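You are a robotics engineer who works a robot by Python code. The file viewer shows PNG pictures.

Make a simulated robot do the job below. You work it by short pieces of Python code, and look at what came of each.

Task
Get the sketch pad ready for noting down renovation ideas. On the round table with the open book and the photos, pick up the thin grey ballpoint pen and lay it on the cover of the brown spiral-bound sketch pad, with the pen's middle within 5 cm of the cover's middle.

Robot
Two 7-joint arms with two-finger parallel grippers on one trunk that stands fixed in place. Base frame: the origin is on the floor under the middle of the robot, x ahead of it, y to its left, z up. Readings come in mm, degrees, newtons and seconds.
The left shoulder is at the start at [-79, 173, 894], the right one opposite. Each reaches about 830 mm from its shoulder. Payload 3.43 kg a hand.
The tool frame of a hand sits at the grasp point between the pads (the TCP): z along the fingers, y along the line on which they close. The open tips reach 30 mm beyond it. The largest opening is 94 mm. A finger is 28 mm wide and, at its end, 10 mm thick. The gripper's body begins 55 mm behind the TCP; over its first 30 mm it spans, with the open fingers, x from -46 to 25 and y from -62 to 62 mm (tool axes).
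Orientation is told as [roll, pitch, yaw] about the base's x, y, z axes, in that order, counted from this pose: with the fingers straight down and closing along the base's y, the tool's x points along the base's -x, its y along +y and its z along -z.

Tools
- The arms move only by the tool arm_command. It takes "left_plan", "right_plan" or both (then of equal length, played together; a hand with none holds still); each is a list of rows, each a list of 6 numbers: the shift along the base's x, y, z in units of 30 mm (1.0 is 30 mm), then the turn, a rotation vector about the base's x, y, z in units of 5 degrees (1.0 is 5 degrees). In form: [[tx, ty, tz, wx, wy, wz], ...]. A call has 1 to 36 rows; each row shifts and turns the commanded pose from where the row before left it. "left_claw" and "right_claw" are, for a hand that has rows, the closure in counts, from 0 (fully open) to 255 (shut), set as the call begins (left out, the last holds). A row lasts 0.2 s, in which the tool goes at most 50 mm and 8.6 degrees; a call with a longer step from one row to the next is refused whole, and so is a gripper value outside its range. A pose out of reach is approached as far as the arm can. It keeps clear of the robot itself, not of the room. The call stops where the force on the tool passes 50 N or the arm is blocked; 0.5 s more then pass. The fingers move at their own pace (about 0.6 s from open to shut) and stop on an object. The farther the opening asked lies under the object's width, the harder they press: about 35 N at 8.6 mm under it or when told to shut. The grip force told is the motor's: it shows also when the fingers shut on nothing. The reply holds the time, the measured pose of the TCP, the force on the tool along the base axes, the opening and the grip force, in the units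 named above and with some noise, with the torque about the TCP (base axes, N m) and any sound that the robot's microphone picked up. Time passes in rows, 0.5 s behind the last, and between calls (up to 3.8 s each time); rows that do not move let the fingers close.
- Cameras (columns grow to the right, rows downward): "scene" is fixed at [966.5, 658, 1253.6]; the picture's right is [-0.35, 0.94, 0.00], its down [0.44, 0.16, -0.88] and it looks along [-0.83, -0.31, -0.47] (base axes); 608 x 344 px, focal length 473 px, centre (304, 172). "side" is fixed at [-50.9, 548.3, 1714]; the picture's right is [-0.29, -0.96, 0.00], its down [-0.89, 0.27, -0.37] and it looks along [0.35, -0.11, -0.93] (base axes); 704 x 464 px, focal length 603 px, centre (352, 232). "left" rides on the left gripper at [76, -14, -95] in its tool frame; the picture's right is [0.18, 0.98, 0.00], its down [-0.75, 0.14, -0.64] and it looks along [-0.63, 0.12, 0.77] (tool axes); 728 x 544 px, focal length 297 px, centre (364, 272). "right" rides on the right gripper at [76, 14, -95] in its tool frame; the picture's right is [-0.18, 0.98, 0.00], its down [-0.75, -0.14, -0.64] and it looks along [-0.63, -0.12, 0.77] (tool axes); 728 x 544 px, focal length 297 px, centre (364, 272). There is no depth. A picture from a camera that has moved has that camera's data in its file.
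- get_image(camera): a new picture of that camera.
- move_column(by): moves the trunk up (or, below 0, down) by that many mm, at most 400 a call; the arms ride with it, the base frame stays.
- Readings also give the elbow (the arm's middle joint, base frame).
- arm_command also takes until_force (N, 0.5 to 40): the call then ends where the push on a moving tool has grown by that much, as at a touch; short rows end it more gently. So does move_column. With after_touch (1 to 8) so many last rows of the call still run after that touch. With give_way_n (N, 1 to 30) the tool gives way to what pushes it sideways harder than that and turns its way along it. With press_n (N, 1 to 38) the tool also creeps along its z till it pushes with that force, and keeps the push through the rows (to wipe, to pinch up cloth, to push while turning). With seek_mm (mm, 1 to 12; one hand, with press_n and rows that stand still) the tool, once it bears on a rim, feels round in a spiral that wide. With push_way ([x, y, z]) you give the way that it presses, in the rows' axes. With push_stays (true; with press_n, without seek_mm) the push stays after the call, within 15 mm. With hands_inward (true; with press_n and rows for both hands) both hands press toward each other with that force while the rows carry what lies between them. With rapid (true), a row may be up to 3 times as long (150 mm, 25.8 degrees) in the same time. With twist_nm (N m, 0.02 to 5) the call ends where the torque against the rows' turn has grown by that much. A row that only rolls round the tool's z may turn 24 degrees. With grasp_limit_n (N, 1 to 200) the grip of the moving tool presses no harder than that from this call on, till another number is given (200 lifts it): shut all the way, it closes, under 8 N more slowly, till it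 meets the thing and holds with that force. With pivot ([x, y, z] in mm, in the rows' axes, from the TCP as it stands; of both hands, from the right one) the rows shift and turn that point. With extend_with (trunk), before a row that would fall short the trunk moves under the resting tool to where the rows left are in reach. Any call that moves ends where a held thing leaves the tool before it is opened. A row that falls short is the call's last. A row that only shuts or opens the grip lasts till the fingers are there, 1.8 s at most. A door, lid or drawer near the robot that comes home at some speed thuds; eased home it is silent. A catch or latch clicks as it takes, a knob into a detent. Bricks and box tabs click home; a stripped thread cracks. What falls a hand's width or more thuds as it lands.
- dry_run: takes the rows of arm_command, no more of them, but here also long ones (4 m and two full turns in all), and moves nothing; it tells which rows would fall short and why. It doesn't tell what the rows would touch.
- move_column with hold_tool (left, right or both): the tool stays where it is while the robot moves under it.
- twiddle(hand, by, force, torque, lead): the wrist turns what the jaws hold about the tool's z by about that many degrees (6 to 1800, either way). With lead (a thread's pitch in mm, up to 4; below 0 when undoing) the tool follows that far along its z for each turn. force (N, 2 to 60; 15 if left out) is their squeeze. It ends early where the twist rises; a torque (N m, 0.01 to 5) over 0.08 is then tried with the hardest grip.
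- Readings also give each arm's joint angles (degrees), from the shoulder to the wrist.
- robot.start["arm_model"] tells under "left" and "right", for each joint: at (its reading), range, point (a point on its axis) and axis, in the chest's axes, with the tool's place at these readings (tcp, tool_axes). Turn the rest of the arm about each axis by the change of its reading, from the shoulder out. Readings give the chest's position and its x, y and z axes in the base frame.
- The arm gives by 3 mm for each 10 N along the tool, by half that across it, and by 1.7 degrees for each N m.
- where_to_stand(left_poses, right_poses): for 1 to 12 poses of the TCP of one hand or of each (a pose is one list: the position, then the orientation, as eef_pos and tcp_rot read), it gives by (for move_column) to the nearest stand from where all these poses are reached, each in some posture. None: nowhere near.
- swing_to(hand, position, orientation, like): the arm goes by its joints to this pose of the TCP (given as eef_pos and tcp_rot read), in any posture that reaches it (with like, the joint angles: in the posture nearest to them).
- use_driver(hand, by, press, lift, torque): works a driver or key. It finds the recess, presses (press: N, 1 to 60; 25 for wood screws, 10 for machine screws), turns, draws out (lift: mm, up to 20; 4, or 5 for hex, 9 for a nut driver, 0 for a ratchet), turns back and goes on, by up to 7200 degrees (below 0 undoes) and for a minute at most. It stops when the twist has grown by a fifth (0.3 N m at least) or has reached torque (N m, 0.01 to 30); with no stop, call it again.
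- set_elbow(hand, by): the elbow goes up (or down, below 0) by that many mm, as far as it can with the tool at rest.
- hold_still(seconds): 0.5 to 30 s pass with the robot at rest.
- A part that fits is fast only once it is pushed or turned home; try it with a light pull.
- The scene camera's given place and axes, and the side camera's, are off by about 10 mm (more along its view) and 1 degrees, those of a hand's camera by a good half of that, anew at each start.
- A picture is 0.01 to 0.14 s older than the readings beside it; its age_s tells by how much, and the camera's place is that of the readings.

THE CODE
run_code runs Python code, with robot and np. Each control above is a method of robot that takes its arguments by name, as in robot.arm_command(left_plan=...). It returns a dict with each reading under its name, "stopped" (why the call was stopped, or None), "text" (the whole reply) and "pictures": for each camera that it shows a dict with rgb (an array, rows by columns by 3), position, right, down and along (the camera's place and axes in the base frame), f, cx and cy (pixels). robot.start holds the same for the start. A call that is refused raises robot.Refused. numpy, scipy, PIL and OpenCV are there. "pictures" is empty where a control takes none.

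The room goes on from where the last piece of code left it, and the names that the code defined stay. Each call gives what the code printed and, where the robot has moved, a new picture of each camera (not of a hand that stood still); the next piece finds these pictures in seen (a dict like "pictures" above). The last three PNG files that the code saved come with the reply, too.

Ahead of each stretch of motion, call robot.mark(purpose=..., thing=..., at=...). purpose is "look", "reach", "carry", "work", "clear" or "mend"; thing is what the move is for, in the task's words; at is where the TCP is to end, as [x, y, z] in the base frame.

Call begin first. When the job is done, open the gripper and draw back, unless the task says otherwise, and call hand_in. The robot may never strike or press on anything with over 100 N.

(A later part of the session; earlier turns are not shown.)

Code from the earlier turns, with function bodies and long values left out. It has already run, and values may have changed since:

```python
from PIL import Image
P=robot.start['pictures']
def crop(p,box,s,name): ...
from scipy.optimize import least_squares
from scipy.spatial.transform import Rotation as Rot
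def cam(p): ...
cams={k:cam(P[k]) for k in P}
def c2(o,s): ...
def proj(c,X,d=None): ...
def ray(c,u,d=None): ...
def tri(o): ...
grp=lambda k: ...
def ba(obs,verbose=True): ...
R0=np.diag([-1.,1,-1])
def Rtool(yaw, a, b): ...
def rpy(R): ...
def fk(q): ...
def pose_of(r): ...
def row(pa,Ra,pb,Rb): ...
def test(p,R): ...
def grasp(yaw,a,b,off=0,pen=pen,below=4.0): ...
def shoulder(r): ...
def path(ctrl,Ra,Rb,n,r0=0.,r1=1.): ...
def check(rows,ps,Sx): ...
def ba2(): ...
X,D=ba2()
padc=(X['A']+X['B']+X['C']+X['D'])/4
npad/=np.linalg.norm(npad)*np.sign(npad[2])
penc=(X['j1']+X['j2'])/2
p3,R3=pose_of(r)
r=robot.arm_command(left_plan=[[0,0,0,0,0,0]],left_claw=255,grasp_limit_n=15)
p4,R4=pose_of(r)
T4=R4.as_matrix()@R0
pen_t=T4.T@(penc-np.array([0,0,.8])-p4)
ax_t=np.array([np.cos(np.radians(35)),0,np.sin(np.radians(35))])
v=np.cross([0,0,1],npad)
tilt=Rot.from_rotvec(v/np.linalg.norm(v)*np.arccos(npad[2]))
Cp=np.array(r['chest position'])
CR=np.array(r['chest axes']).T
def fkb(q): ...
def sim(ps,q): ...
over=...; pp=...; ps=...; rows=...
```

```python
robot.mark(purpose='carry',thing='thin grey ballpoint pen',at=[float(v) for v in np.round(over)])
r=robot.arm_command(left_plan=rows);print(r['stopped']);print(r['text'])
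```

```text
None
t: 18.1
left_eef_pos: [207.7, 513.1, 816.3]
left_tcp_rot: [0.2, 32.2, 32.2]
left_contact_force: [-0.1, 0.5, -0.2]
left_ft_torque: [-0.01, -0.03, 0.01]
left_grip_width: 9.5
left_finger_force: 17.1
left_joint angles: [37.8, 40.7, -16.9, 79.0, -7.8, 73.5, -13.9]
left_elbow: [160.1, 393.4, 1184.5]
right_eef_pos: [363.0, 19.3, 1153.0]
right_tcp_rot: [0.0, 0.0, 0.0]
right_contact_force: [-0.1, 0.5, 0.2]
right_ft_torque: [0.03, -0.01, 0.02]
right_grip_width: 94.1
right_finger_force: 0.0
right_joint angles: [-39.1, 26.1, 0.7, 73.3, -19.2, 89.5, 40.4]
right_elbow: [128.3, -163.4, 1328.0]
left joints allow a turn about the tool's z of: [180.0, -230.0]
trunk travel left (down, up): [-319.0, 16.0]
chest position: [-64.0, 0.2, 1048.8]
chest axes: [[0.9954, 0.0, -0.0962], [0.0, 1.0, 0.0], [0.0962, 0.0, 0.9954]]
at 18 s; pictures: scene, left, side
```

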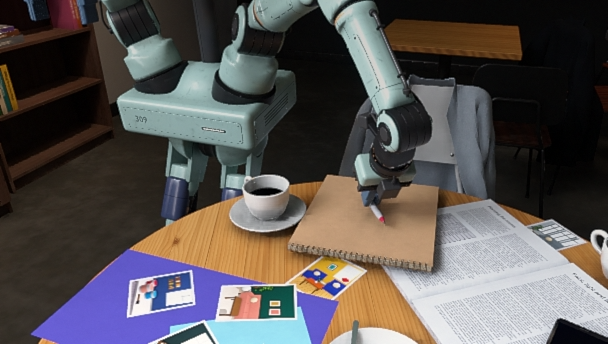

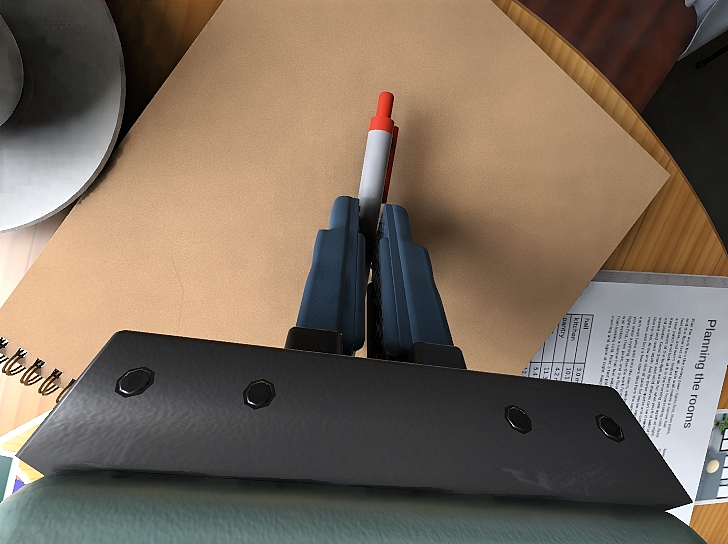

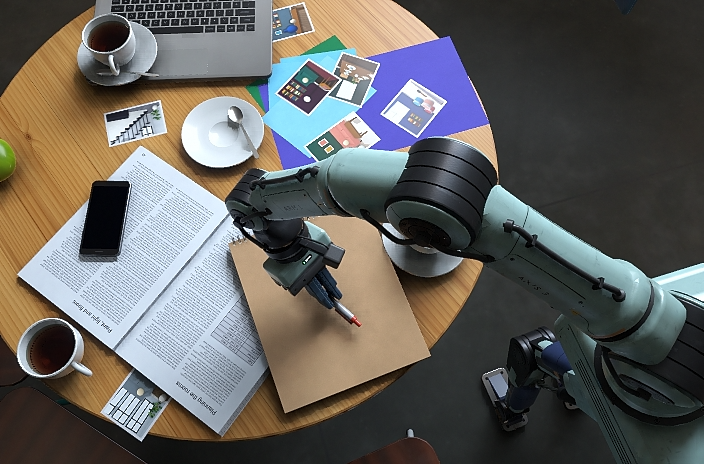

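```python
rows=[[0,0,-d/30,0,0,0] for d in [2.5,3.5,2.5,1.5]+[0.7]*14]
robot.mark(purpose='carry',thing='thin grey ballpoint pen',at=[float(v) for v in np.round(pp)])
r=robot.arm_command(left_plan=rows,until_force=2.0);print(r['stopped']);print(r['text'])
```

```text
stopped in row 14 (left hand): the force on the tool changed by as much as was asked; the commanded pose now lies on the row's line, as far along as the tool got
t: 21.3
left_eef_pos: [208.1, 513.6, 804.1]
left_tcp_rot: [0.2, 32.3, 31.9]
left_contact_force: [0.1, 0.0, -0.3]
left_ft_torque: [0.02, 0.02, -0.01]
left_grip_width: 9.5
left_finger_force: 16.9
left_joint angles: [38.2, 42.3, -16.8, 78.6, -7.7, 72.3, -13.9]
left_elbow: [163.8, 395.9, 1176.0]
right_eef_pos: [363.0, 19.3, 1153.0]
right_tcp_rot: [0.0, 0.0, 0.0]
right_contact_force: [-0.3, 0.1, -0.6]
right_ft_torque: [-0.03, -0.02, -0.02]
right_grip_width: 94.1
right_finger_force: 0.0
right_joint angles: [-39.1, 26.1, 0.7, 73.3, -19.2, 89.5, 40.4]
right_elbow: [128.3, -163.4, 1328.0]
left joints allow a turn about the tool's z of: [180.0, -230.0]
trunk travel left (down, up): [-319.0, 16.0]
chest position: [-64.1, 0.1, 1048.8]
chest axes: [[0.9954, 0.0, -0.0962], [0.0, 1.0, 0.0001], [0.0962, -0.0001, 0.9954]]
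stopped in row 14 (left hand): the force on the tool changed by as much as was asked; the commanded pose now lies on the row's line, as far along as the tool got
at 21 s; pictures: scene, left, side
```

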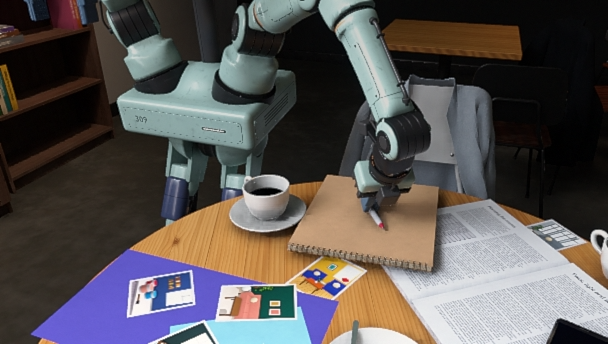

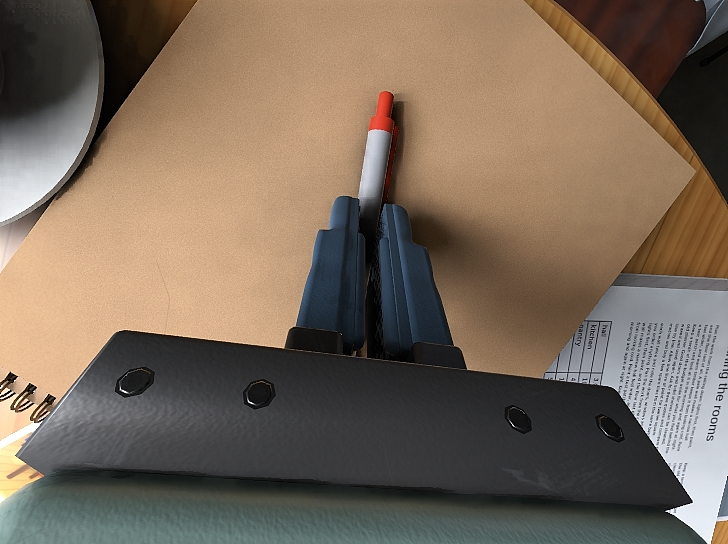

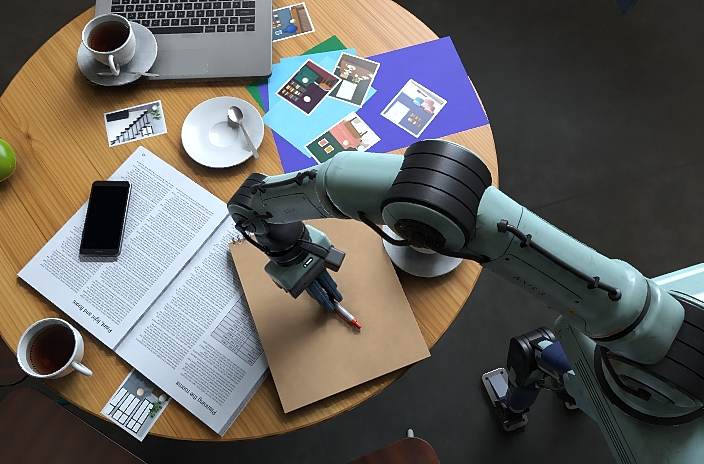

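```python
p5,R5=pose_of(r)
end=p5+np.array([-10,-35,170.])
rows,ps=path([p5,p5+np.array([0,0,90]),end],R5,R5,10)
rows=[[0,0,0,0,0,0]]*3+rows
if check(rows,ps,shoulder(r)):
    robot.mark(purpose='clear',thing='thin grey ballpoint pen',at=[float(v) for v in np.round(end)])
    r=robot.arm_command(left_plan=rows,left_claw=0);print(r['stopped']);print(r['text'])
```

```text
max step 25.9 0.0 wrist [525, 524, 522, 520, 516, 512, 508, 504, 501, 499, 498]
every row is in reach
None
t: 24.8
left_eef_pos: [200.4, 479.7, 971.6]
left_tcp_rot: [0.3, 31.8, 32.1]
left_contact_force: [0.8, 0.1, -0.7]
left_ft_torque: [-0.01, -0.02, 0.01]
left_grip_width: 93.9
left_finger_force: 0.1
left_joint angles: [29.7, 19.2, -17.8, 87.4, -11.6, 87.3, -10.4]
left_elbow: [105.6, 345.8, 1282.7]
right_eef_pos: [362.9, 19.3, 1153.0]
right_tcp_rot: [0.0, 0.0, 0.0]
right_contact_force: [0.3, 0.0, -0.8]
right_ft_torque: [0.0, 0.0, -0.04]
right_grip_width: 94.1
right_finger_force: 0.1
right_joint angles: [-39.1, 26.1, 0.7, 73.3, -19.2, 89.5, 40.4]
right_elbow: [128.3, -163.4, 1328.0]
left joints allow a turn about the tool's z of: [170.0, -240.0]
trunk travel left (down, up): [-319.0, 16.0]
chest position: [-64.1, 0.2, 1048.8]
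chest axes: [[0.9954, 0.0, -0.0961], [0.0, 1.0, 0.0], [0.0961, 0.0, 0.9954]]
at 25 s; pictures: scene, left, side
```

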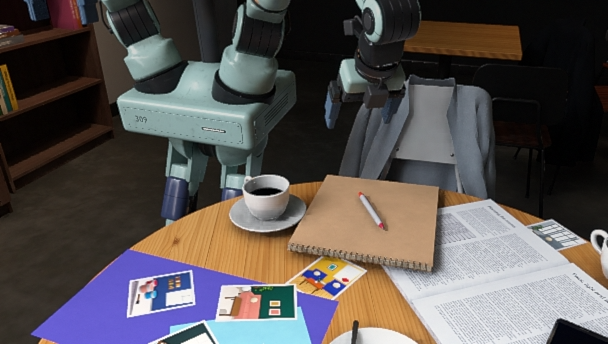

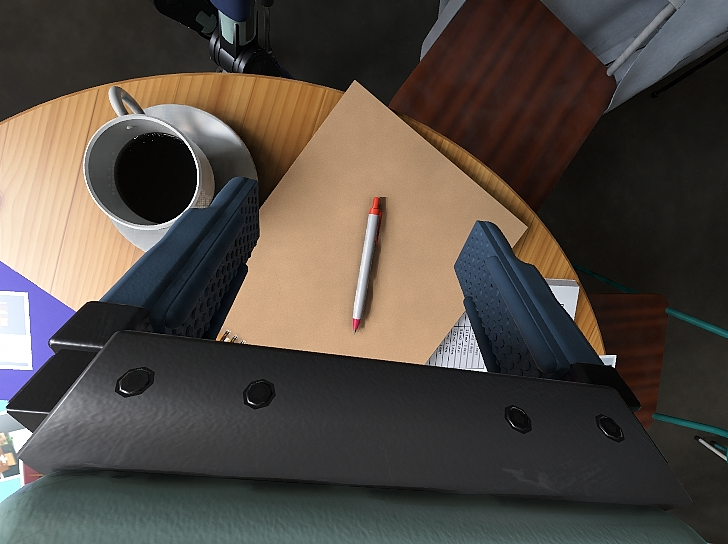

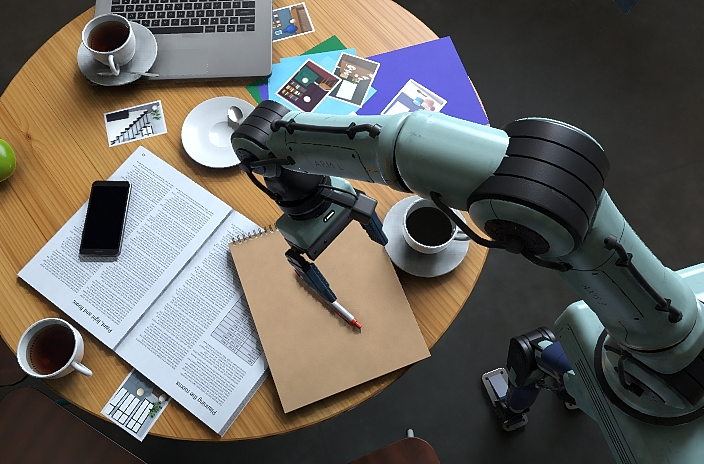

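```python
def onplane(c,u,d,h):
    p,v=ray(c,u,d);return p+v*((padc+npad*h-p)@npad)/(v@npad)
cl=cam(seen['left'])
for nm,c,d,u1,u2 in [('left',cl,D['left'],(355,334),(377,197)),('scene',cams['scene'],D['scene'],(385,231),(359.5,193))]:
    a,b=onplane(c,u1,d,5.5),onplane(c,u2,d,5.5);m=(a+b)/2
    print(nm,np.round(m,1),'length',round(np.linalg.norm(a-b)),'off middle',round(np.linalg.norm((m-padc)[:2]),1))
g=robot.get_image(camera='scene')['pictures']['scene']
Image.fromarray(np.vstack([P['scene']['rgb'][150:],g['rgb'][150:]]).astype(np.uint8)).resize((1216,776),Image.BICUBIC).save('a.png')
```

```text
left [204.  510.  775.9] length 146 off middle 2.4
scene [209.1 513.  776.2] length 151 off middle 3.5
at 25 s; pictures: a.png
```

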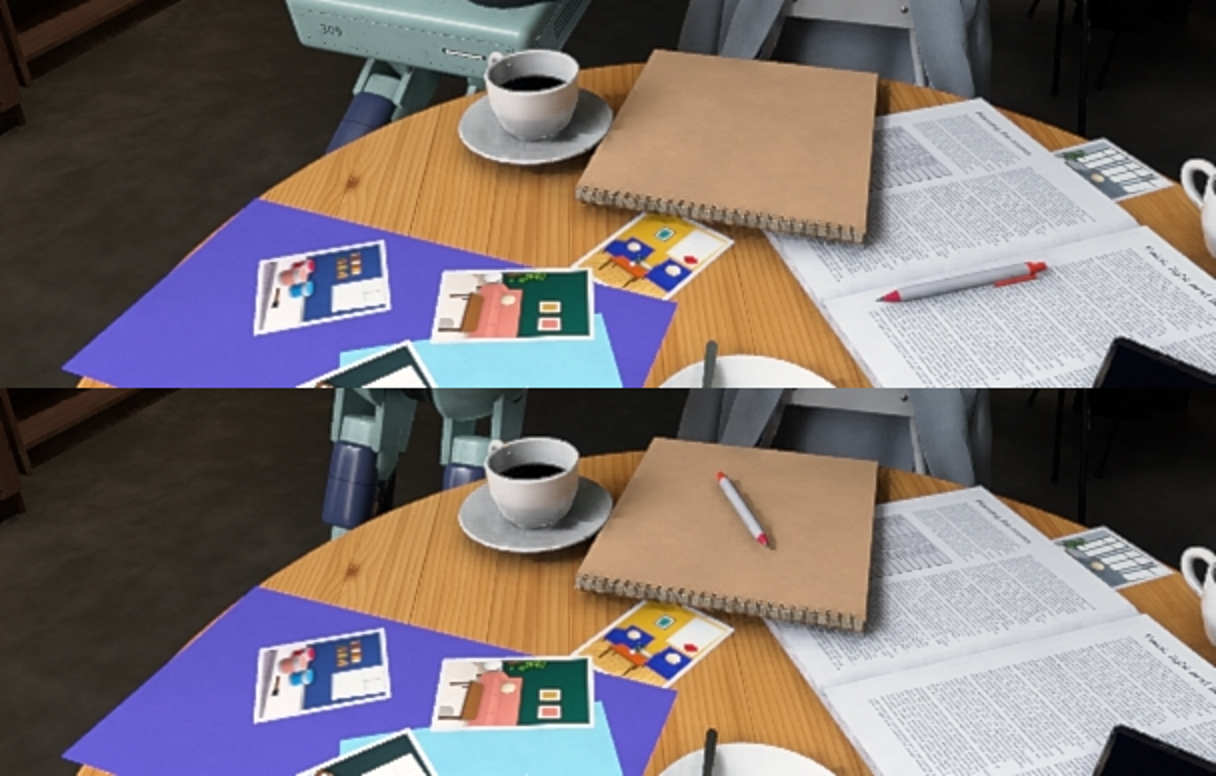

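Request:
hand_in()

```text
Handed in.
```

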